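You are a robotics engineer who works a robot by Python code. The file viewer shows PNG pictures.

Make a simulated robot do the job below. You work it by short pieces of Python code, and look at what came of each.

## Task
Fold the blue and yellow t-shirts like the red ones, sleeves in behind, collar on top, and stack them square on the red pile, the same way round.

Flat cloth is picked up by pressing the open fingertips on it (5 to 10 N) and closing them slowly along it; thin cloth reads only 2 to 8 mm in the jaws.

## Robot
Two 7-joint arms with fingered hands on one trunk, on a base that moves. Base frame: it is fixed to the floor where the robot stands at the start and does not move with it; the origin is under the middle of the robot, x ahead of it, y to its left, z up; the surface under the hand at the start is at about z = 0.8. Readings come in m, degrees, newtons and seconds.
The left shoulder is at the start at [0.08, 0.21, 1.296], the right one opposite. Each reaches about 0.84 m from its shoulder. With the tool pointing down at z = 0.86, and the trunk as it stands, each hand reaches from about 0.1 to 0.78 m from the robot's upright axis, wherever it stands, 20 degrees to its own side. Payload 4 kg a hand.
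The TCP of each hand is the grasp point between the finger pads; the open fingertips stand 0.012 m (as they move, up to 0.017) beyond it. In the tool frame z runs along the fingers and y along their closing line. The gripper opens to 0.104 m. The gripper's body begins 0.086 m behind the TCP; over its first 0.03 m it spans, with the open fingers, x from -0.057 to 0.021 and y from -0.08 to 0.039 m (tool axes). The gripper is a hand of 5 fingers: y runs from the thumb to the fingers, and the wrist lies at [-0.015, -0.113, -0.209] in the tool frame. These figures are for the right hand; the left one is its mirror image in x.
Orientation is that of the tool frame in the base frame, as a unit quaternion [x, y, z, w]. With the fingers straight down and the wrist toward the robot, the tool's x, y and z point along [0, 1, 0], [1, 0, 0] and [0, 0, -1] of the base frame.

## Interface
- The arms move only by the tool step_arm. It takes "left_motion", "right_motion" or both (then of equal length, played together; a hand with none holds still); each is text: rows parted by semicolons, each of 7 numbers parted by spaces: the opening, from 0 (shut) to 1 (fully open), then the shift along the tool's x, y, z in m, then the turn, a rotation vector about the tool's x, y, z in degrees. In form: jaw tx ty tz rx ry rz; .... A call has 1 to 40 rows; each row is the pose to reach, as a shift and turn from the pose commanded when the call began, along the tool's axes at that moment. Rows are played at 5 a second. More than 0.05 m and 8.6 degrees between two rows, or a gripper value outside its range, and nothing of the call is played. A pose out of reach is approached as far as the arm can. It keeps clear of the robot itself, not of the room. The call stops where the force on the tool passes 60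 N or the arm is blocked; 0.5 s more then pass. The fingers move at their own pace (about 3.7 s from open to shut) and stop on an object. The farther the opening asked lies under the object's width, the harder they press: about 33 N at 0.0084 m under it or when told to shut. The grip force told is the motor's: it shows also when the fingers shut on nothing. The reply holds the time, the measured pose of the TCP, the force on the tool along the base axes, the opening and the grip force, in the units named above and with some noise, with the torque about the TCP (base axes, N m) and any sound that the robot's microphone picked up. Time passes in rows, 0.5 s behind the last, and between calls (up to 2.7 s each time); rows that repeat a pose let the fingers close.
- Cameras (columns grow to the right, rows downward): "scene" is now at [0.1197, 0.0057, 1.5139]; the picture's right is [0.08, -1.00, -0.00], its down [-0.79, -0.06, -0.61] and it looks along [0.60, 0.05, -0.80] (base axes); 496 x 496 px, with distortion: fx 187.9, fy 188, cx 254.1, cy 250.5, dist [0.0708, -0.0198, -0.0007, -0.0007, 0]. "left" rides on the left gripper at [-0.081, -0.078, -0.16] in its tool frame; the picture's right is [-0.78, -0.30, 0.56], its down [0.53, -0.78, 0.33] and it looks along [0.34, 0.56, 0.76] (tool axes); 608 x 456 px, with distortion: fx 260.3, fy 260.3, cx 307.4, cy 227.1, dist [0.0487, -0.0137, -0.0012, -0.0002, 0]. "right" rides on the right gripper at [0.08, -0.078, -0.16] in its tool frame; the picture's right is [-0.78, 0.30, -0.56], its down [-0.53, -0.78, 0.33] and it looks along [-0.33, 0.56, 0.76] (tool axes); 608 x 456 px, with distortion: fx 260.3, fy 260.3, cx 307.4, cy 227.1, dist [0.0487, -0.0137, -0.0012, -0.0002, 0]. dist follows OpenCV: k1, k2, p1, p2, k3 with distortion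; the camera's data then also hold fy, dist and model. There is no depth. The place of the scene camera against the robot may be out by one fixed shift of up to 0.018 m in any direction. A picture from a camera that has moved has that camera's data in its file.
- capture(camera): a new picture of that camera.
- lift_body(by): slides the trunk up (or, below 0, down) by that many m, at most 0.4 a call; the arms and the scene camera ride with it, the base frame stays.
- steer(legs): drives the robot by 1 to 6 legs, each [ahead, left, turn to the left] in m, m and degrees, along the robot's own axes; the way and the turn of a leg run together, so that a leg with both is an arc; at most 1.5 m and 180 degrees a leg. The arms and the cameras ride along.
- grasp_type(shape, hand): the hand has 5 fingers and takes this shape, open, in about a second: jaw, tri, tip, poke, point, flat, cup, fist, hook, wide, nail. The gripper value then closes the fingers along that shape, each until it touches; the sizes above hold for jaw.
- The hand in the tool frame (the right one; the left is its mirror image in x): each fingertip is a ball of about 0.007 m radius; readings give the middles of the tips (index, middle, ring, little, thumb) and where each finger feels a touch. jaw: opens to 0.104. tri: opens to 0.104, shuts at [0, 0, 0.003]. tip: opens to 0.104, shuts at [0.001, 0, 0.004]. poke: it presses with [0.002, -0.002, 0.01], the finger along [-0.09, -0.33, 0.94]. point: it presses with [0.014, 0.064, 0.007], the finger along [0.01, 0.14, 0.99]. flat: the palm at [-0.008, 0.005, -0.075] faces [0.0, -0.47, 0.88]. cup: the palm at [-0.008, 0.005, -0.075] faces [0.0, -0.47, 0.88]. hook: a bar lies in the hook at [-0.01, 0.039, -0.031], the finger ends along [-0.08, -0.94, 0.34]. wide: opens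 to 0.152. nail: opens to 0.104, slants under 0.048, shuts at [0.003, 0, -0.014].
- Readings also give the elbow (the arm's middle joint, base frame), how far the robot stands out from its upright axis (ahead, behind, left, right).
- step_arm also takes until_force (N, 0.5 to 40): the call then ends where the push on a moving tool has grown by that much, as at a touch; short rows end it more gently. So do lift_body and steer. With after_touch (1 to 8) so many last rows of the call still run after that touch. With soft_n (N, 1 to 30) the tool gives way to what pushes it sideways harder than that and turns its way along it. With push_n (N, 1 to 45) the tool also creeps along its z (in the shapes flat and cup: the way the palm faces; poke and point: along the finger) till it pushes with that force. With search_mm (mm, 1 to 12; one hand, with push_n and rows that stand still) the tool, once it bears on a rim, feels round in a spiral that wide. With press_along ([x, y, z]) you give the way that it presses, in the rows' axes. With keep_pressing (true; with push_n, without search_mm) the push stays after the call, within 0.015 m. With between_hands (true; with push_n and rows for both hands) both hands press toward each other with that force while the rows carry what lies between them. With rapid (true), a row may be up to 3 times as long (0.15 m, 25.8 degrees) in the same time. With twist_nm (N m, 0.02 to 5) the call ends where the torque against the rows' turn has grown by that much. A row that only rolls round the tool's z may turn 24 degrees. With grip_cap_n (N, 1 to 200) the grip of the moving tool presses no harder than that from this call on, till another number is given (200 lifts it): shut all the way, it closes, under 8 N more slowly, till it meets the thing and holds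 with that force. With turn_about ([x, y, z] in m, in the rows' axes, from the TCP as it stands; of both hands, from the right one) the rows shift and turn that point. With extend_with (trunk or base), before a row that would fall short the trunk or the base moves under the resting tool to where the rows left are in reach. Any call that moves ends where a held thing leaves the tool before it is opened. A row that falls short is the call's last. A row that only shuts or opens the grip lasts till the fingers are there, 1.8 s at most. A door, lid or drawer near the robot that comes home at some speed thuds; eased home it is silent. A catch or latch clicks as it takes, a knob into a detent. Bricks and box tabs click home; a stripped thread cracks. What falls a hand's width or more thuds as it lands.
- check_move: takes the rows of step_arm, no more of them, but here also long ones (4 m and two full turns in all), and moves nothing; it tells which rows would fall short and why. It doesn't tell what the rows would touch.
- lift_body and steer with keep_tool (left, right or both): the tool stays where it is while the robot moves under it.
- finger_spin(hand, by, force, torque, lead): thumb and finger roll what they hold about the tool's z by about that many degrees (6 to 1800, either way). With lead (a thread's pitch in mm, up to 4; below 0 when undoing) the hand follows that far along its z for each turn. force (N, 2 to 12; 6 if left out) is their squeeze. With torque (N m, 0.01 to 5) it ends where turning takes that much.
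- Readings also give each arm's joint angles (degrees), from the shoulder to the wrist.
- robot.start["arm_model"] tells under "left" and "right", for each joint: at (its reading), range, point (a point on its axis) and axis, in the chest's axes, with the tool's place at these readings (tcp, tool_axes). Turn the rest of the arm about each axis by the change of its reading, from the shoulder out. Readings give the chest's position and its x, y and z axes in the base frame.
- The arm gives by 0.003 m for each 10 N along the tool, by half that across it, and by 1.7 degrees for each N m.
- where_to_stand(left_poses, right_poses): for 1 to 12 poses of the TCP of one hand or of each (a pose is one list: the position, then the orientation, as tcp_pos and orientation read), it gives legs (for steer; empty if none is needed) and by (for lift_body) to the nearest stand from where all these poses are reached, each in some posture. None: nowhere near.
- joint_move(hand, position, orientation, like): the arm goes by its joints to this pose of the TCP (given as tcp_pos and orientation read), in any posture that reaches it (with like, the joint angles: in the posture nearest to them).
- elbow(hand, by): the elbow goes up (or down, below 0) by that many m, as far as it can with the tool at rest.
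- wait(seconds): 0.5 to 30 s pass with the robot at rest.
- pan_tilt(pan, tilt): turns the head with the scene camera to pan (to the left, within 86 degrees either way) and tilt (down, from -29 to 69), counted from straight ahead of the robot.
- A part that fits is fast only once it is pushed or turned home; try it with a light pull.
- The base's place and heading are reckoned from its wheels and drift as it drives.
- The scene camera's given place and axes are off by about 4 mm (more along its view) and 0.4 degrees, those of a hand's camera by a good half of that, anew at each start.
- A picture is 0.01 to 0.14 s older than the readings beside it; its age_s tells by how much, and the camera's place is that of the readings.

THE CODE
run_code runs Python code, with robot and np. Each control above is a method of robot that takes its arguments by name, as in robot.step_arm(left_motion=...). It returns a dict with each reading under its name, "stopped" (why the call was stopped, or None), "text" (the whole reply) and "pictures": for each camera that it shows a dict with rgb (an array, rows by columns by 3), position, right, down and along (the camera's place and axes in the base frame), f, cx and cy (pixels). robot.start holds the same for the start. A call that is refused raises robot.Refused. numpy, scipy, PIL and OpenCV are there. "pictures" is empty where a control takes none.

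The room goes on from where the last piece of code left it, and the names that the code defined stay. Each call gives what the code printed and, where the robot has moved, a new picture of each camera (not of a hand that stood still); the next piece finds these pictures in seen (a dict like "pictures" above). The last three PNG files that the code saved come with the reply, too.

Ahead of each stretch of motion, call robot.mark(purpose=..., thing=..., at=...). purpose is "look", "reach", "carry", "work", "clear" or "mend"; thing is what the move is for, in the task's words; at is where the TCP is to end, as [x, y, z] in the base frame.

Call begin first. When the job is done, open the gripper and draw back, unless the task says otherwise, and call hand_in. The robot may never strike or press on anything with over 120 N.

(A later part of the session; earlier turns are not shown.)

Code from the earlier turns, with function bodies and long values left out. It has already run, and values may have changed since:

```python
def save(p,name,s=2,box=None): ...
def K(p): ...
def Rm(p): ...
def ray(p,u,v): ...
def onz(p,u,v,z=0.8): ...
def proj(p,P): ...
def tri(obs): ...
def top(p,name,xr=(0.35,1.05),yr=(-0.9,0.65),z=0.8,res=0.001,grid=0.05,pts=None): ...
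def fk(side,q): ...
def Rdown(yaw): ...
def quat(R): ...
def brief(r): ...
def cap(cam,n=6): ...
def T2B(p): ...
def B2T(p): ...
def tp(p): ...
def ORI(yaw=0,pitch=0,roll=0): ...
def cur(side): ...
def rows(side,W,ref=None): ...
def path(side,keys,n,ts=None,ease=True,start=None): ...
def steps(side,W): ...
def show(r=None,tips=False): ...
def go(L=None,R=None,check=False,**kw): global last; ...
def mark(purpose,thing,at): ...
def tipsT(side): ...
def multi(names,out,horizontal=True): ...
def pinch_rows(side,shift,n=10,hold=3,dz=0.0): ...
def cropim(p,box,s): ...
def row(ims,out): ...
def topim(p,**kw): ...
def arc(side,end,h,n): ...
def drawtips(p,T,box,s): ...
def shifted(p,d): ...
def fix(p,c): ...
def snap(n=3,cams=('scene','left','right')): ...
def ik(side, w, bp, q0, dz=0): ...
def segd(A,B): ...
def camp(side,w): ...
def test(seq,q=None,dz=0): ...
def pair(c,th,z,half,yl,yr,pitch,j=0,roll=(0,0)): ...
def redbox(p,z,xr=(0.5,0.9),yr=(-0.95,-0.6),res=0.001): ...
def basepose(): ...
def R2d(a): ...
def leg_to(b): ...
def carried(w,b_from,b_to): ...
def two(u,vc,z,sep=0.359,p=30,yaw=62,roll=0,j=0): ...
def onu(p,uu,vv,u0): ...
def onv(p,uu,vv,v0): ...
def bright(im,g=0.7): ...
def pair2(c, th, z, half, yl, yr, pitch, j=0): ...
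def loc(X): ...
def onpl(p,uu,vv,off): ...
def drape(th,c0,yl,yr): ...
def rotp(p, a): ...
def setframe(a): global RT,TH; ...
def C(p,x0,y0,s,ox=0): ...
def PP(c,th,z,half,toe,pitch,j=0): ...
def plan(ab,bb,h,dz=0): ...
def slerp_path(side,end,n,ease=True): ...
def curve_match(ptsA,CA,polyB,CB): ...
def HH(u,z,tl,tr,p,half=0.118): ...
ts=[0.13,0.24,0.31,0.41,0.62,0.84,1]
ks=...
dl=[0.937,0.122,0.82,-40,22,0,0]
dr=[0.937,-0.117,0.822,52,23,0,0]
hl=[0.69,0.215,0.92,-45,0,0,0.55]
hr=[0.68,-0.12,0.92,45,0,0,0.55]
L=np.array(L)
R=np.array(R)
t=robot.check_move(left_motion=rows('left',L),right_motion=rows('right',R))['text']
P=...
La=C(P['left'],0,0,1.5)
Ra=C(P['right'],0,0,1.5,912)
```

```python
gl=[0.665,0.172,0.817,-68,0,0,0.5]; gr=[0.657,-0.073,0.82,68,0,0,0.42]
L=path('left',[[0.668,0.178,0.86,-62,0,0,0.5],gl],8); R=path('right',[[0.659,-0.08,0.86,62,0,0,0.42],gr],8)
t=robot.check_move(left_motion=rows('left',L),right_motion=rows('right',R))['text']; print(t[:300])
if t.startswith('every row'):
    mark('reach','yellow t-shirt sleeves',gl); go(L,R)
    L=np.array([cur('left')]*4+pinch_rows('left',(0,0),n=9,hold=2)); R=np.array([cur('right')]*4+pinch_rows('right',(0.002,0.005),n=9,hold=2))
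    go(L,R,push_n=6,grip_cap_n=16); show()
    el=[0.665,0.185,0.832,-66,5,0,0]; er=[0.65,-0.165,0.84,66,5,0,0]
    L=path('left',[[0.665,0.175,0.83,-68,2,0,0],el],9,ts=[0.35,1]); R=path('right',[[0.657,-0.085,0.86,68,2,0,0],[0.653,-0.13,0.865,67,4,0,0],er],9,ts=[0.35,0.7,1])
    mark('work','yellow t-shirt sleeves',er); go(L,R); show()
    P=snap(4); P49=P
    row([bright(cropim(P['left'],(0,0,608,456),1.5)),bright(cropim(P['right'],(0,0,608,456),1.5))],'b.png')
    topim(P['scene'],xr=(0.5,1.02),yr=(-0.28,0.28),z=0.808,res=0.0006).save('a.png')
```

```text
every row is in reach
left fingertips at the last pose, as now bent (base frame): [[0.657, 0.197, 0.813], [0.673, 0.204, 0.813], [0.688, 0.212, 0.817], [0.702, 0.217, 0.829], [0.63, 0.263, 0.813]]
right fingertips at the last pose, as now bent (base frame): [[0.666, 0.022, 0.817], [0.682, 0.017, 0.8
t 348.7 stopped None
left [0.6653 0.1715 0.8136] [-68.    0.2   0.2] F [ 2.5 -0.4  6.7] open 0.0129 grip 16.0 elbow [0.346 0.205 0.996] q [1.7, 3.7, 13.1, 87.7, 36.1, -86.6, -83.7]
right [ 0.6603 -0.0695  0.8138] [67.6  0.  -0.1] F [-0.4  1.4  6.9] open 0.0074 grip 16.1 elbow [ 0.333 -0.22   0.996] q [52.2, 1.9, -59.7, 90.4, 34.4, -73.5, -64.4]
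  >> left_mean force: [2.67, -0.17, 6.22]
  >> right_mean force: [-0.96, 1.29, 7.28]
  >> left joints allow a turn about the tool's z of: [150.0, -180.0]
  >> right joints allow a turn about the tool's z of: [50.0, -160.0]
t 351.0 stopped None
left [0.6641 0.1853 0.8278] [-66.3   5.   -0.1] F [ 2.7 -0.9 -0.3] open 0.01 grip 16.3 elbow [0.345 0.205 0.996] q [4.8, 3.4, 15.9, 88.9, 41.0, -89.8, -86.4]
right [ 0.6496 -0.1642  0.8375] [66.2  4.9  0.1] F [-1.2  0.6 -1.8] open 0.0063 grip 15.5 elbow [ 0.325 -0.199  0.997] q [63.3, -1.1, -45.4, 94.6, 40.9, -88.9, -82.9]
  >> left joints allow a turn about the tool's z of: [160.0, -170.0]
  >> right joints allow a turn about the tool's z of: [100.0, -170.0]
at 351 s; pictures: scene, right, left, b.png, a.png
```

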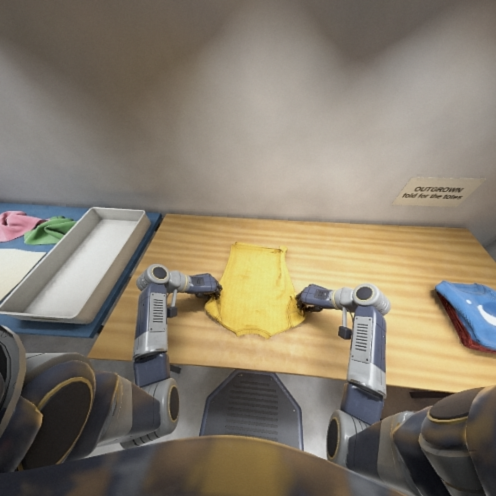

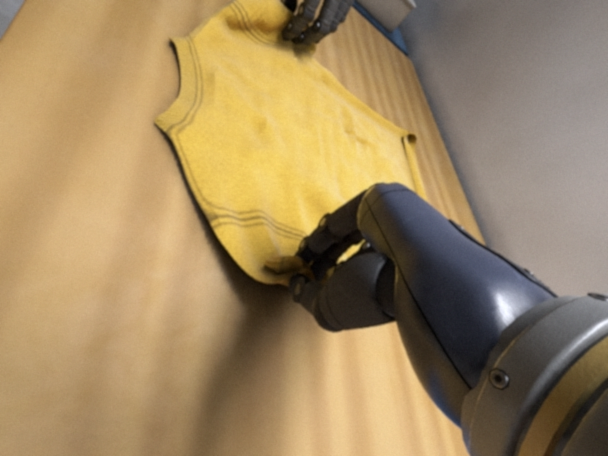

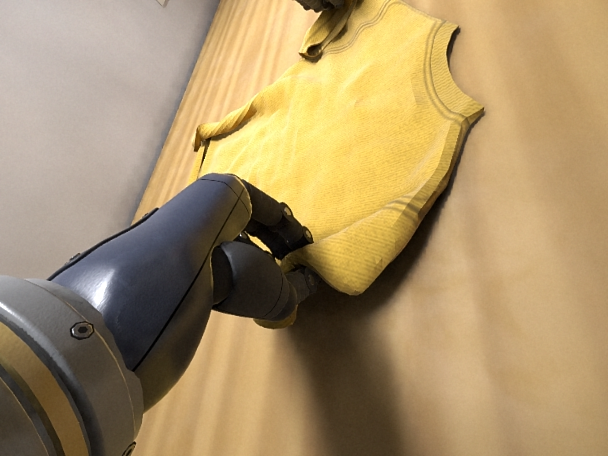

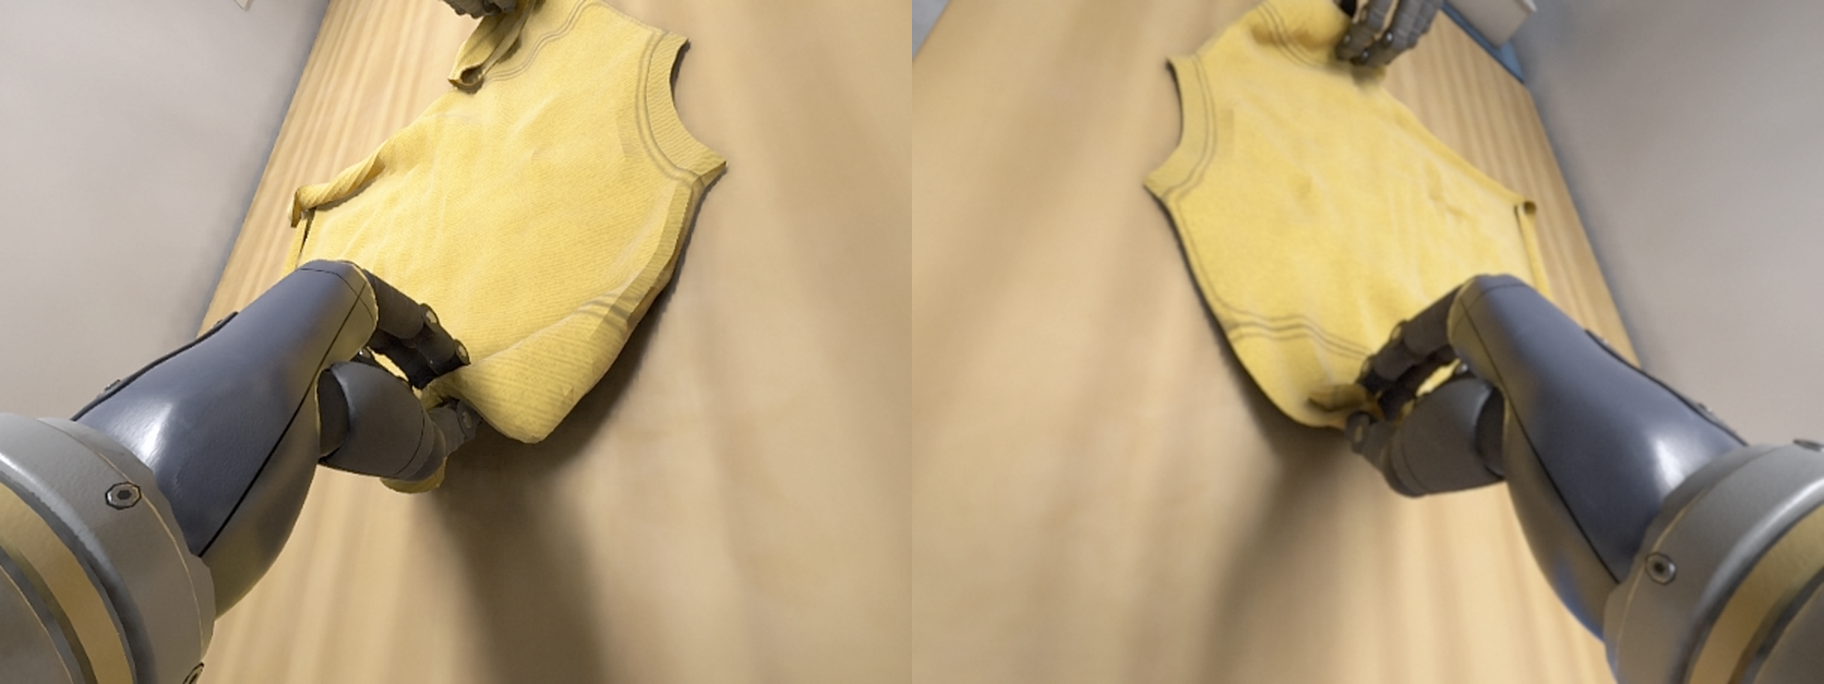

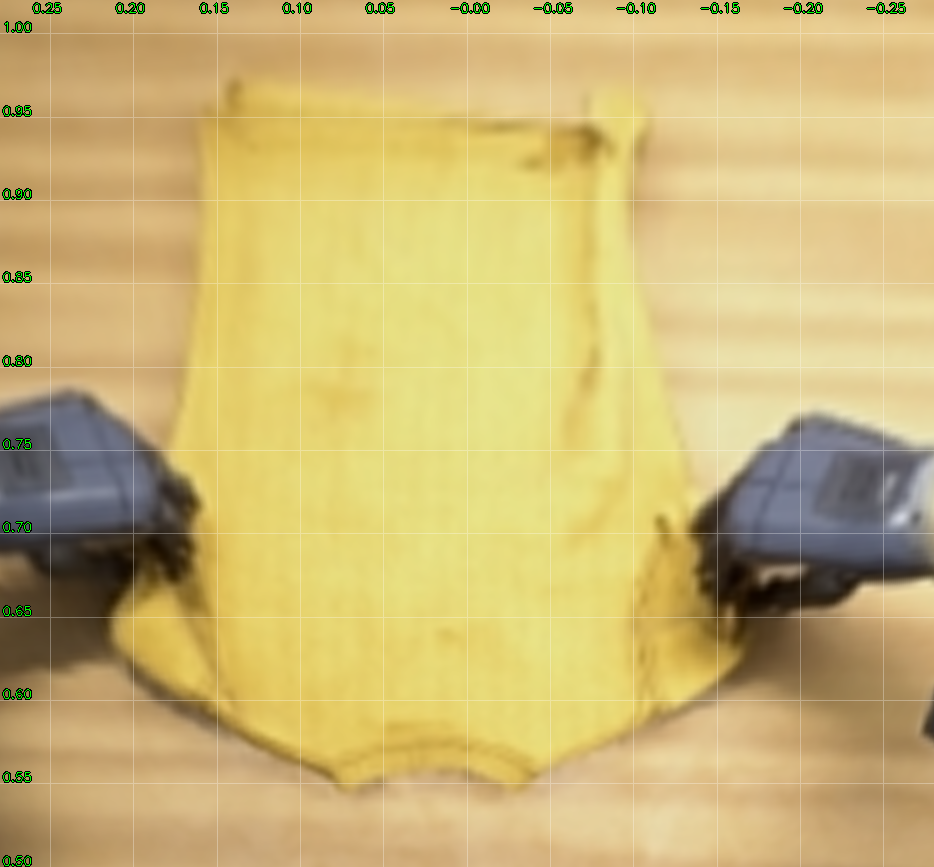

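```python
B1=np.array([0.333,0.0,0.0]); leg=leg_to(B1); print(leg)
mark('reach','yellow t-shirt hem corner',cur('right'))
last=robot.steer(legs=[leg],keep_tool='both'); show(); print(basepose())
c=cur('right'); d=c.copy(); d[2]=0.822
R=list(path('right',[d],2))+[np.r_[d[:6],0.15],np.r_[d[:6],0.3]]
hr=[0.93,0.145,0.875,45,3,0,0.45]
R+=list(path('right',[[0.655,-0.17,0.865,64,5,0,0.35],[0.78,-0.05,0.91,55,5,0,0.45],hr],16,start=R[-1])); R=np.array(R)
print(steps('right',R))
t=robot.check_move(right_motion=rows('right',R))['text']; print(t[:300])
if t.startswith('every row'):
    go(None,R); show()
    P=snap(4); P50=P
    row([bright(cropim(P['left'],(0,0,608,456),1.5)),bright(cropim(P['right'],(0,0,608,456),1.5))],'b.png')
    row([topim(P['scene'],xr=(0.5,1.02),yr=(-0.24,0.26),z=0.808,res=0.0006),topim(P['right'],xr=(0.8,1.02),yr=(-0.02,0.22),z=0.808,res=0.0003)],'a.png')
```

```text
[0.06422579210736548, -0.0007994679128424407, -0.09999999999999964]
t 353.3 stopped None
left [0.6633 0.1861 0.8289] [-66.3   5.   -0.1] F [ 2.3  0.2 -1. ] open 0.01 grip 16.2 elbow [0.347 0.196 1.002] q [6.1, -8.5, 16.9, 99.2, 44.4, -90.3, -88.7]
right [ 0.6494 -0.164   0.8382] [66.3  4.8 -0. ] F [-1.2  0.3 -1.3] open 0.0063 grip 15.7 elbow [ 0.361 -0.121  1.013] q [67.8, -16.5, -35.5, 104.5, 32.0, -97.1, -96.8]
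[0.33236588 0.00108127 0.1       ]
(np.float64(0.04485082952709004), np.float64(1.7908337092307738))
every row is in reach
right fingertips at the last pose, as now bent (base frame): [[0.917, 0.241, 0.872], [0.927, 0.229, 0.873], [0.938, 0.216, 0.875], [0.951, 0.207, 0.888], [0.909, 0.226, 0.874]]
t 359.1 stopped None
left [0.6638 0.1863 0.8286] [-66.3   5.   -0.1] F [ 1.4 -0.  -0.7] open 0.01 grip 15.5 elbow [0.347 0.196 1.002] q [6.1, -8.6, 16.9, 99.4, 44.4, -90.4, -88.6]
right [0.9303 0.1459 0.8754] [45.   3.  -0.1] F [0.5 0.2 0.2] open 0.0462 grip 0.1 elbow [ 0.642 -0.167  1.108] q [-14.4, 53.7, -50.2, 38.3, 40.2, -41.6, -2.5]
  >> right joints allow a turn about the tool's z of: [70.0, -30.0]
at 359 s; pictures: scene, right, b.png, a.png
```

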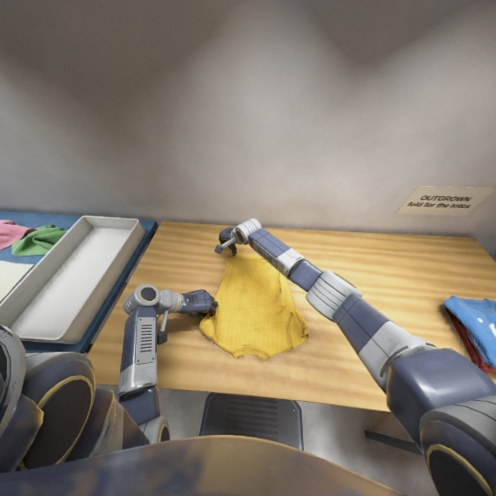

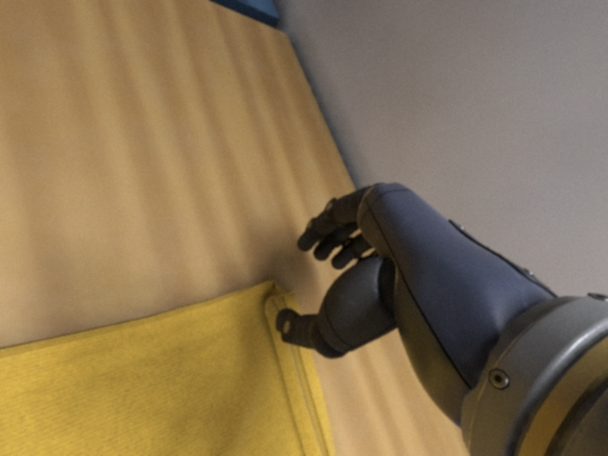

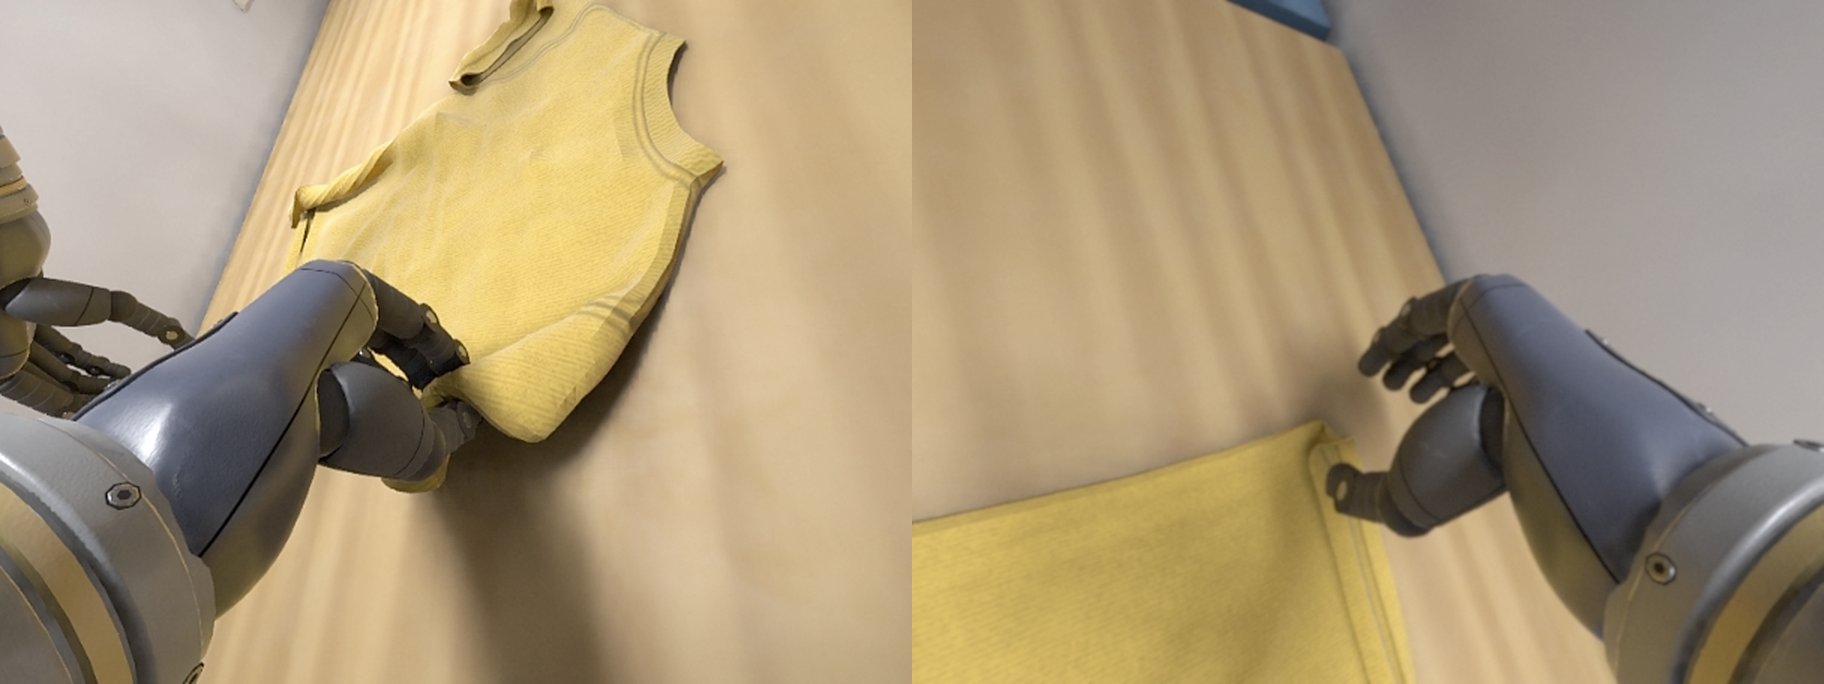

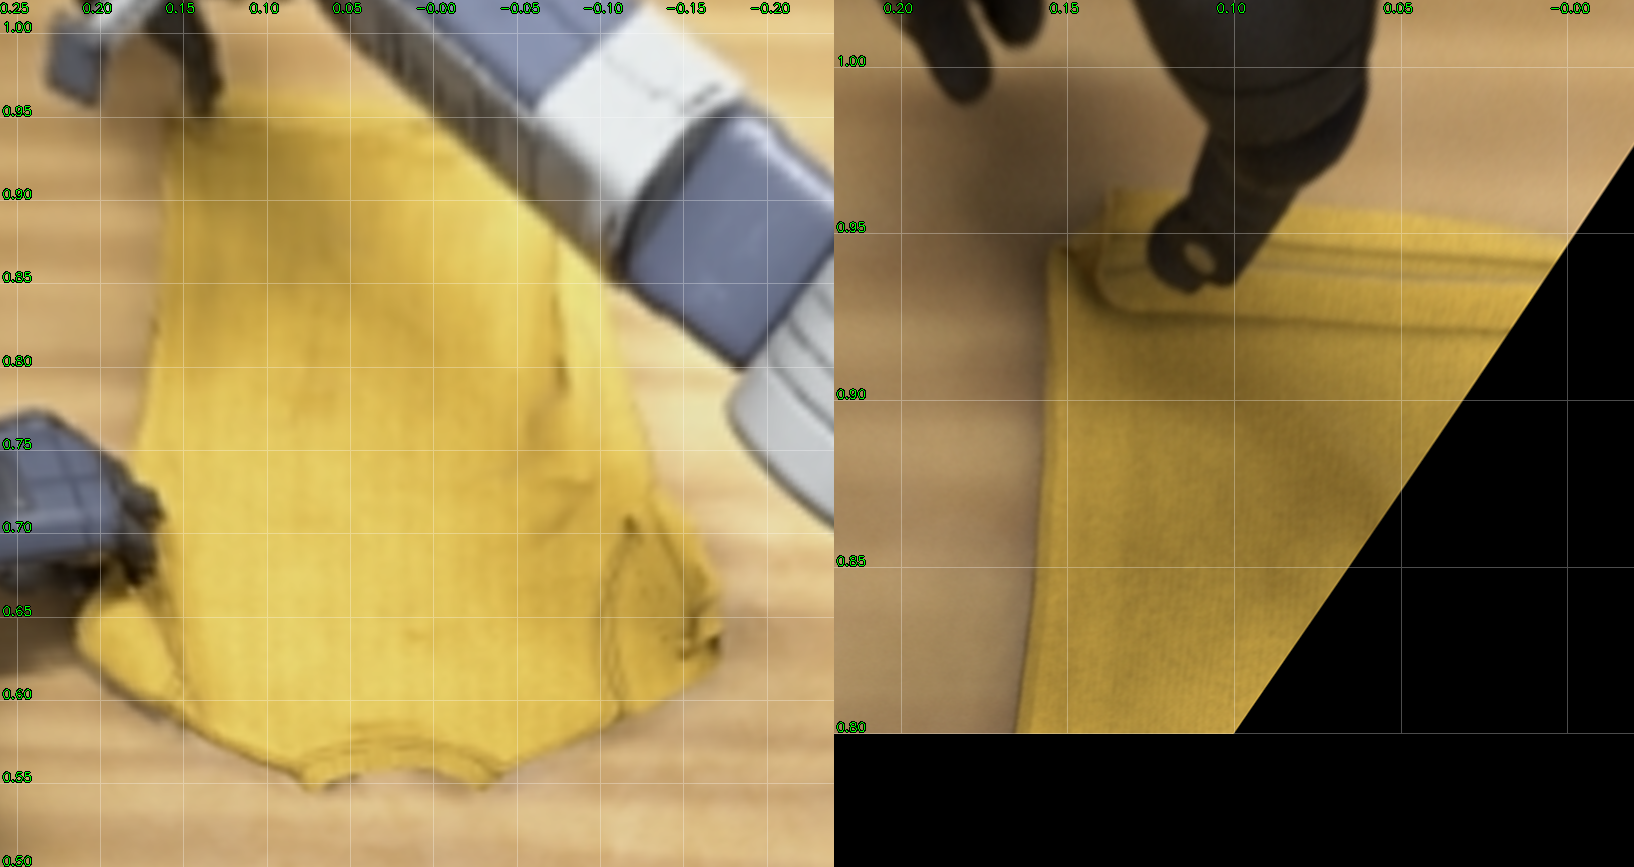

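```python
gr=[0.927,0.148,0.816,49,1,0,0.45]
R=path('right',[gr],4)
t=robot.check_move(right_motion=rows('right',R))['text']; print(t[:200])
if t.startswith('every row'):
    mark('reach','yellow t-shirt left hem corner',gr); go(None,R)
    R=np.array([cur('right')]*4+pinch_rows('right',(-0.009,-0.011),n=9,hold=2))
    go(None,R,push_n=6,grip_cap_n=16); show()
    el=[0.664,0.052,0.83,-64,8,0,0]; er=[0.918,0.06,0.826,49,3,0,0]
    L=arc('left',el,0.045,12); R=arc('right',er,0.033,12)
    t=robot.check_move(left_motion=rows('left',L),right_motion=rows('right',R))['text']; print(t[:200])
    if t.startswith('every row'):
        mark('work','yellow t-shirt left side',el); go(L,R); show()
        P=snap(4); P51=P
        row([bright(cropim(P['left'],(0,0,608,456),1.5)),bright(cropim(P['right'],(0,0,608,456),1.5))],'b.png')
        row([topim(P['scene'],xr=(0.5,1.02),yr=(-0.24,0.26),z=0.81,res=0.0006),topim(P['right'],xr=(0.7,1.02),yr=(-0.02,0.22),z=0.81,res=0.0004)],'a.png')
```

```text
every row is in reach
right fingertips at the last pose, as now bent (base frame): [[0.922, 0.259, 0.813], [0.937, 0.249, 0.813], [0.95, 0.239, 0.815], [0.964, 0.232, 0.828], [0.892, 0.205, 0.812]]
t 363.9 stopped None
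left [0.6637 0.1867 0.8285] [-66.3   5.   -0.1] F [ 1.5  0.2 -1.1] open 0.01 grip 15.8 elbow [0.347 0.196 1.002] q [6.1, -8.5, 16.9, 99.3, 44.4, -90.3, -88.6]
right [0.9202 0.1397 0.8105] [49.1  1.6  0.2] F [1.8 2.3 6.1] open 0.007 grip 16.1 elbow [ 0.632 -0.147  1.102] q [-19.5, 52.5, -46.1, 23.9, 50.5, -33.2, -19.8]
  >> left_mean force: [1.34, 0.26, -1.0]
  >> right_mean force: [-0.33, 2.87, 6.4]
  >> right_touch: [[0.0094, 0.0103, 0.0115], -, -, -, -]
  >> right joints allow a turn about the tool's z of: [0.0, 0.0]
every row is in reach
left fingertips at the last pose, as now bent (base frame): [[0.658, 0.097, 0.829], [0.672, 0.106, 0.829], [0.685, 0.118, 0.831], [0.698, 0.126, 0.843], [0.655, 0.112, 0.83]]
rig
t 366.9 stopped None
left [0.6639 0.0516 0.8298] [-64.2   8.1  -0.1] F [ 1.1  0.9 -0.5] open 0.01 grip 15.9 elbow [0.315 0.216 1.01 ] q [-4.2, -14.5, -1.9, 102.9, 40.5, -67.0, -67.7]
right [0.9161 0.0567 0.8213] [49.   2.2 -0. ] F [-1.1  1.7 -0.2] open 0.0019 grip 15.6 elbow [ 0.604 -0.221  1.067] q [-1.3, 42.8, -48.0, 45.7, 44.9, -41.7, -22.1]
  >> left joints allow a turn about the tool's z of: [240.0, -60.0]
  >> right joints allow a turn about the tool's z of: [100.0, -40.0]
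at 367 s; pictures: scene, right, left, b.png, a.png
```

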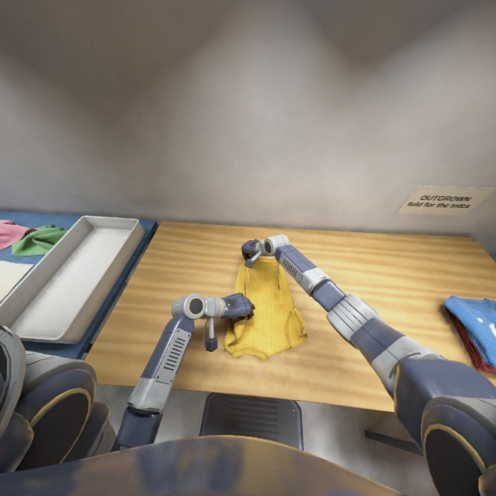

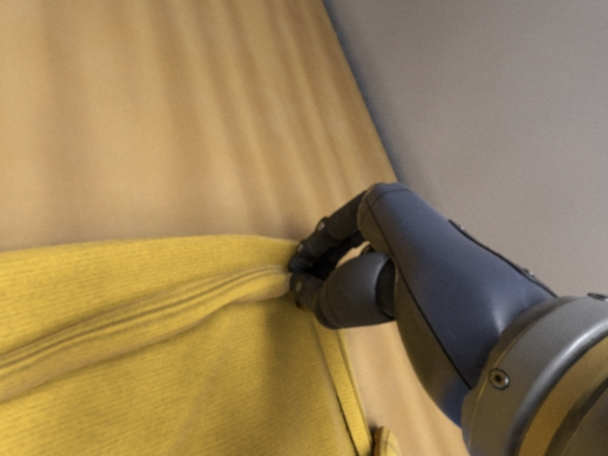

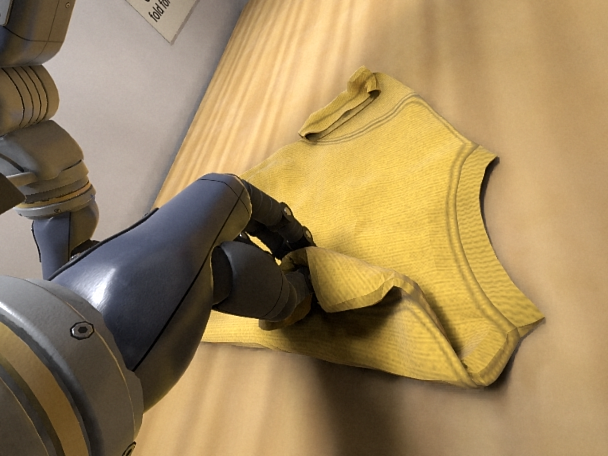

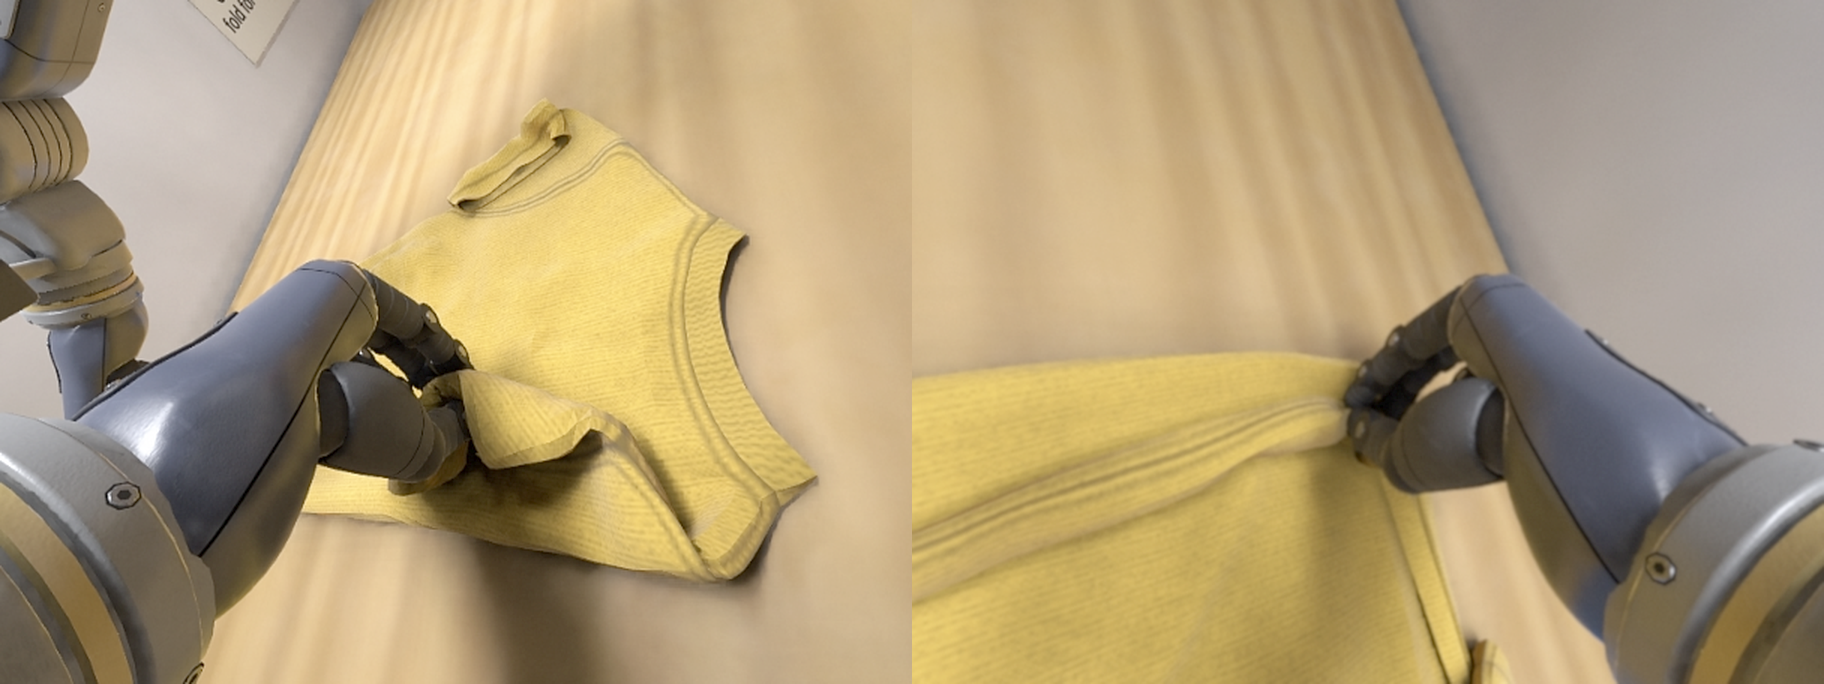

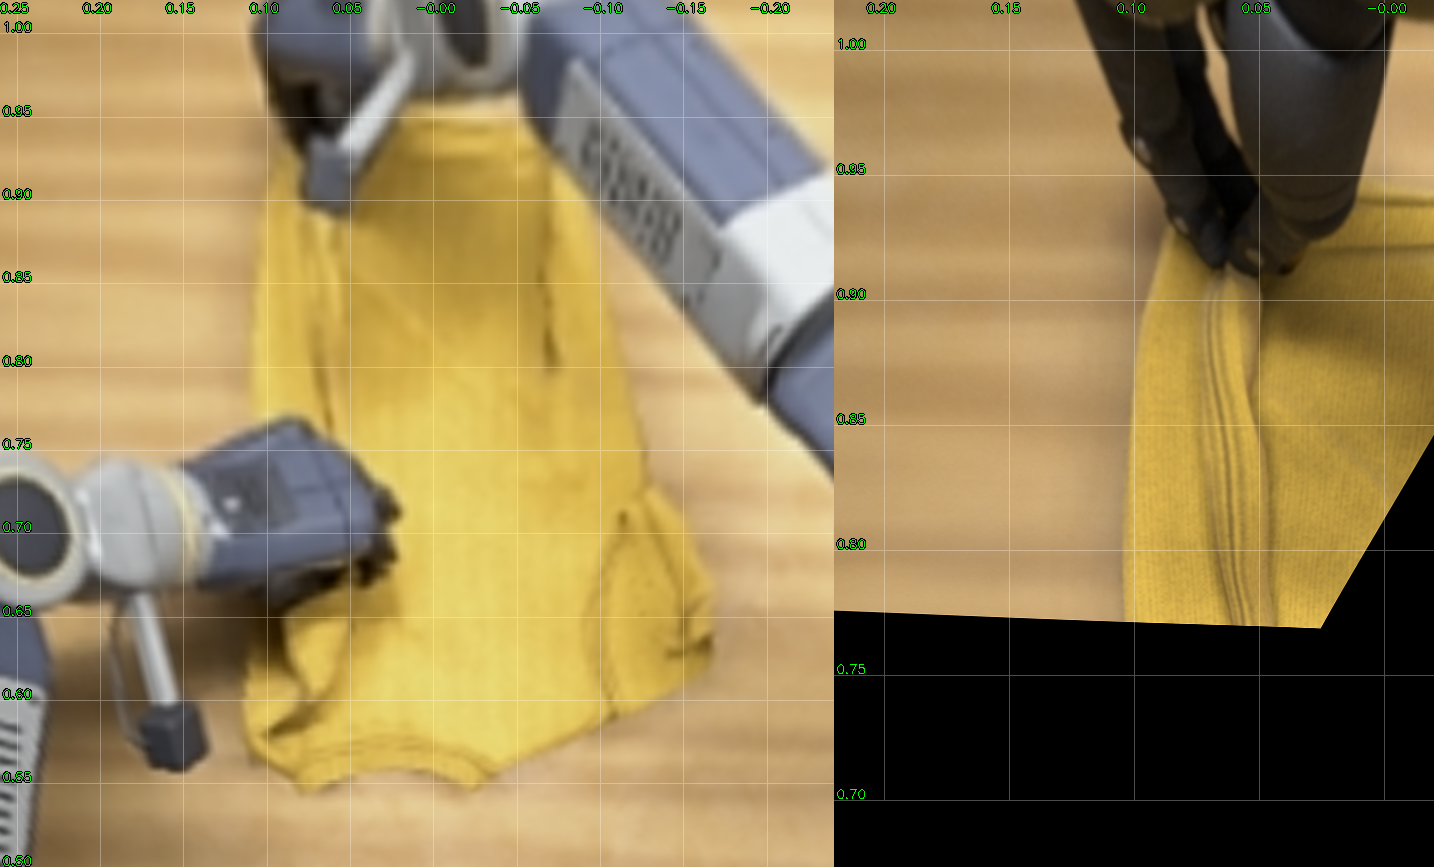

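```python
cl=cur('left'); cr=cur('right')
L=[np.r_[cl[:2],cl[2],cl[3],cl[4]-5,0,0.15],np.r_[cl[:2],cl[2]+0.002,cl[3],cl[4]-10,0,0.3]]
R=[np.r_[cr[:6],0.15],np.r_[cr[:2],cr[2]+0.003,cr[3:6],0.28]]
hl=[0.915,-0.075,0.885,-45,3,0,0.5]; hr=[0.67,-0.145,0.885,62,0,0,0.45]
n=20
L+=list(path('left',[[0.664,0.012,0.838,-64,-6,0,0.32],[0.68,0.0,0.885,-60,0,0,0.4],[0.74,0.03,0.905,-54,3,0,0.5],hl],n,ts=[0.2,0.38,0.6,1],start=L[-1]))
R+=list(path('right',[[0.912,0.02,0.833,49,2,0,0.3],[0.88,-0.05,0.885,52,2,0,0.4],[0.72,-0.15,0.90,60,0,0,0.45],hr],n,ts=[0.15,0.33,0.68,1],start=R[-1]))
L=np.array(L);R=np.array(R); print(steps('left',L),steps('right',R))
t=robot.check_move(left_motion=rows('left',L),right_motion=rows('right',R))['text']; print(t[:400])
test([(str(i),basepose(),L[i],R[i]) for i in (5,9,12,15,18,21)])
```

```text
(np.float64(0.02749350696845343), np.float64(5.000836691103435)) (np.float64(0.042629326710961014), np.float64(1.8299752164589782))
every row is in reach
left fingertips at the last pose, as now bent (base frame): [[0.924, -0.004, 0.883], [0.935, 0.009, 0.883], [0.943, 0.024, 0.886], [0.953, 0.036, 0.898], [0.916, 0.009, 0.885]]
right fingertips at the last pose, as now bent (base frame): [[0.677, -0.073, 0.879], [0.692, -0.081, 0.881], [0.706, -0.092, 0.884], [0.72, -0.096, 0.896], [0.677, -0.086, 0.883]]
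5          left  err 0.000 reach 0.345 [-14.  -6. -10. 102.  19. -73. -42.] elbow [0.37 0.23 1.  ]
5          right err 0.000 reach 0.517 [  7.  39. -49.  54.  44. -47. -25.] elbow [ 0.59 -0.24  1.06]
           arms 0.271 cams 0.235
9          left  err 0.000 reach 0.319 [-15.  -4. -10. 108.  20. -74. -35.] elbow [0.38 0.23 1.  ]
9          right err 0.000 reach 0.442 [ 30.  33. -55.  78.  47. -63. -32.] elbow [ 0.54 -0.3   1.04]
           arms 0.322 cams 0.213
12         left  err 0.000 reach 0.326 [-10.   1.  -6. 107.  24. -76. -38.] elbow [0.4  0.22 1.  ]
12         right err 0.000 reach 0.359 [ 67.  24. -78.  99.  49. -75. -43.] elbow [ 0.44 -0.32  1.02]
           arms 0.380 cams 0.214
15         left  err 0.000 reach 0.377 [ -8.  12. -10.  95.  23. -73. -32.] elbow [0.46 0.21 1.  ]
15         right err 0.000 reach 0.314 [  81.   53. -113.  109.   65.  -51.  -29.] elbow [ 0.44 -0.45  1.12]
           arms 0.383 cams 0.224
18         left  err 0.000 reach 0.446 [-12.  26. -12.  77.  21. -65. -25.] elbow [0.53 0.19 1.02]
18         right err 0.000 reach 0.299 [  81.   60. -121.  113.   65.  -42.  -25.] elbow [ 0.44 -0.47  1.16]
           arms 0.362 cams 0.236
21         left  err 0.000 reach 0.508 [-17.  38. -13.  57.  21. -56. -20.] elbow [0.58 0.17 1.05]
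21         right err 0.000 reach 0.299 [  82.   61. -124.  113.   63.  -40.  -24.] elbow [ 0.44 -0.47  1.16]
           arms 0.342 cams 0.257
at 367 s; pictures: scene
```

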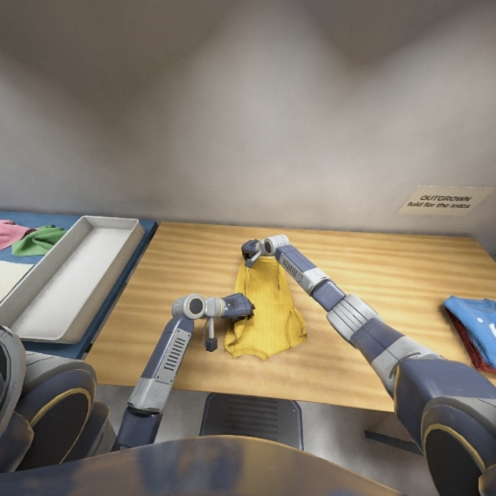

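```python
mark('clear','yellow t-shirt left side',L[5]); go(L[:2],R[:2])
mark('reach','yellow t-shirt right sleeve and hem corner',hr); go(L[2:],R[2:]); show()
P=snap(5); P52=P
row([bright(cropim(P['left'],(0,0,608,456),1.5)),bright(cropim(P['right'],(0,0,608,456),1.5))],'b.png')
row([topim(P['scene'],xr=(0.5,1.02),yr=(-0.2,0.16),z=0.812,res=0.0006),topim(P['right'],xr=(0.52,0.84),yr=(-0.19,0.14),z=0.815,res=0.0004)],'a.png')
row([bright(cropim(P['left'],(260,150,560,456),3.2))],'c.png')
```

```text
t 373.5 stopped None
left [ 0.9142 -0.0757  0.8852] [-45.3   2.9   0.2] F [ 0.6  0.1 -0.6] open 0.0511 grip 0.1 elbow [0.571 0.16  1.047] q [-18.3, 37.8, -10.6, 57.1, 20.1, -56.5, -22.0]
right [ 0.6696 -0.1454  0.884 ] [62.   0.3 -0.2] F [-0.3  1.6 -0.8] open 0.0462 grip 0.1 elbow [ 0.36  -0.142  1.008] q [62.7, -13.6, -43.7, 112.9, 27.7, -96.1, -77.5]
  >> left joints allow a turn about the tool's z of: [50.0, -100.0]
  >> right joints allow a turn about the tool's z of: [20.0, -200.0]
at 374 s; pictures: scene, right, left, b.png, a.png, c.png
```

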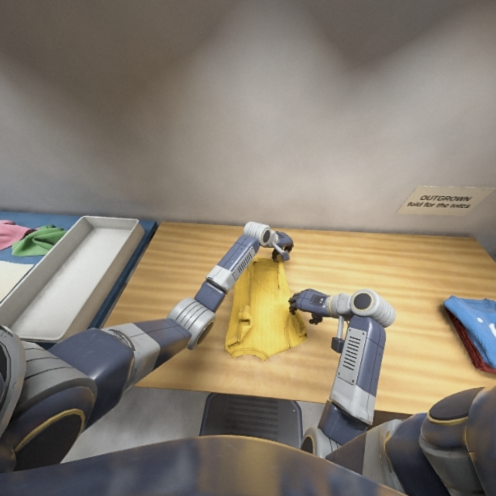

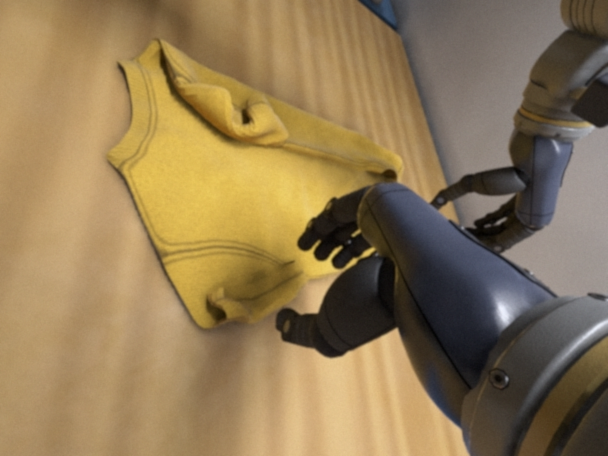

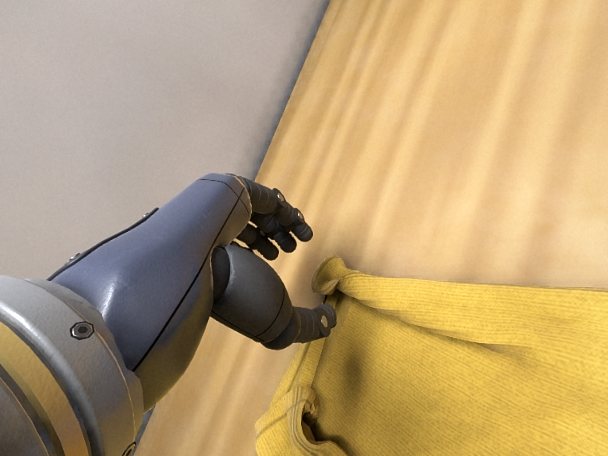

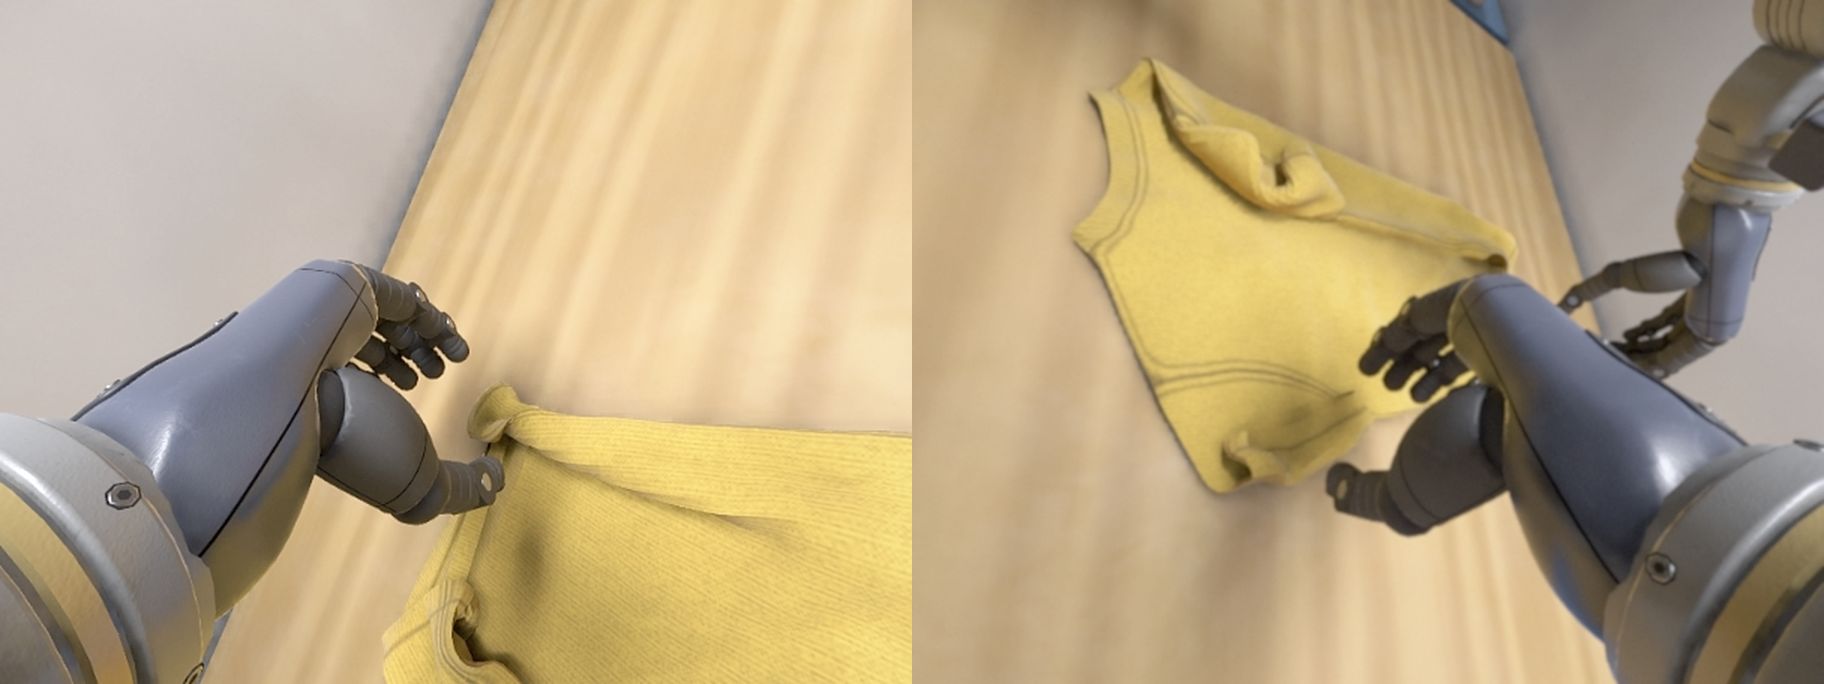

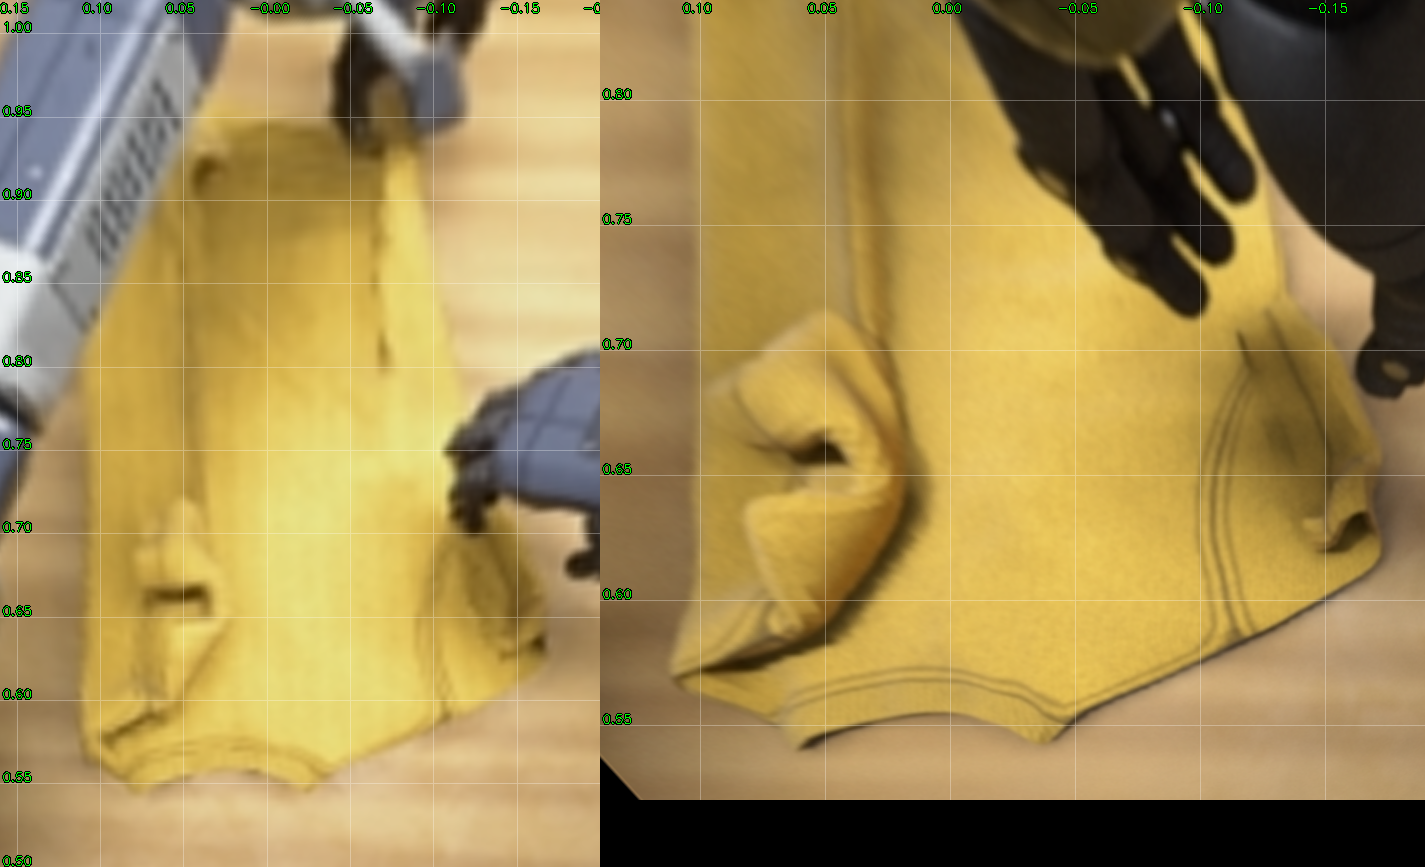

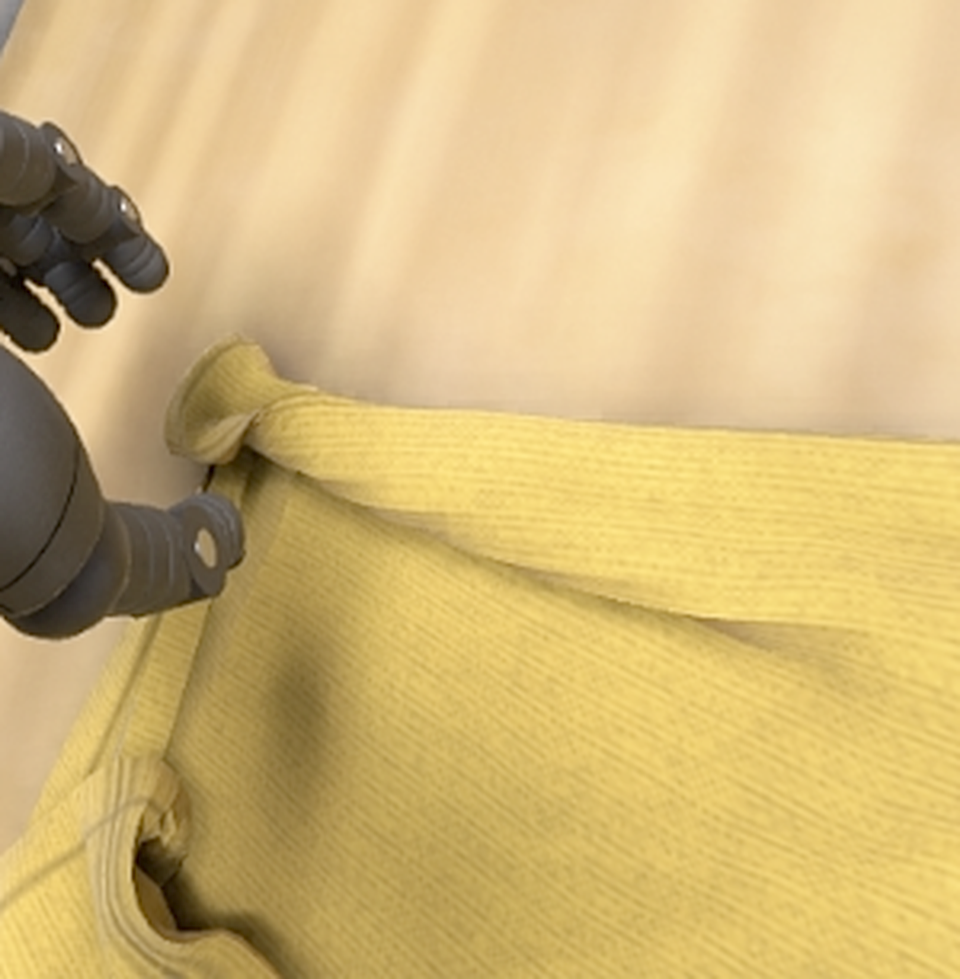

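```python
row([bright(topim(P['left'],xr=(0.74,1.0),yr=(-0.16,0.12),z=0.812,res=0.00035,grid=0.02)),bright(topim(P50['left'],xr=(0.74,1.0),yr=(-0.16,0.12),z=0.812,res=0.00035,grid=0.02))],'a.png')
row([bright(cropim(P['right'],(150,230,330,350),5.5)),bright(cropim(P51['left'],(280,50,430,170),5.5))],'b.png')
```

```text
at 374 s; pictures: a.png, b.png
```

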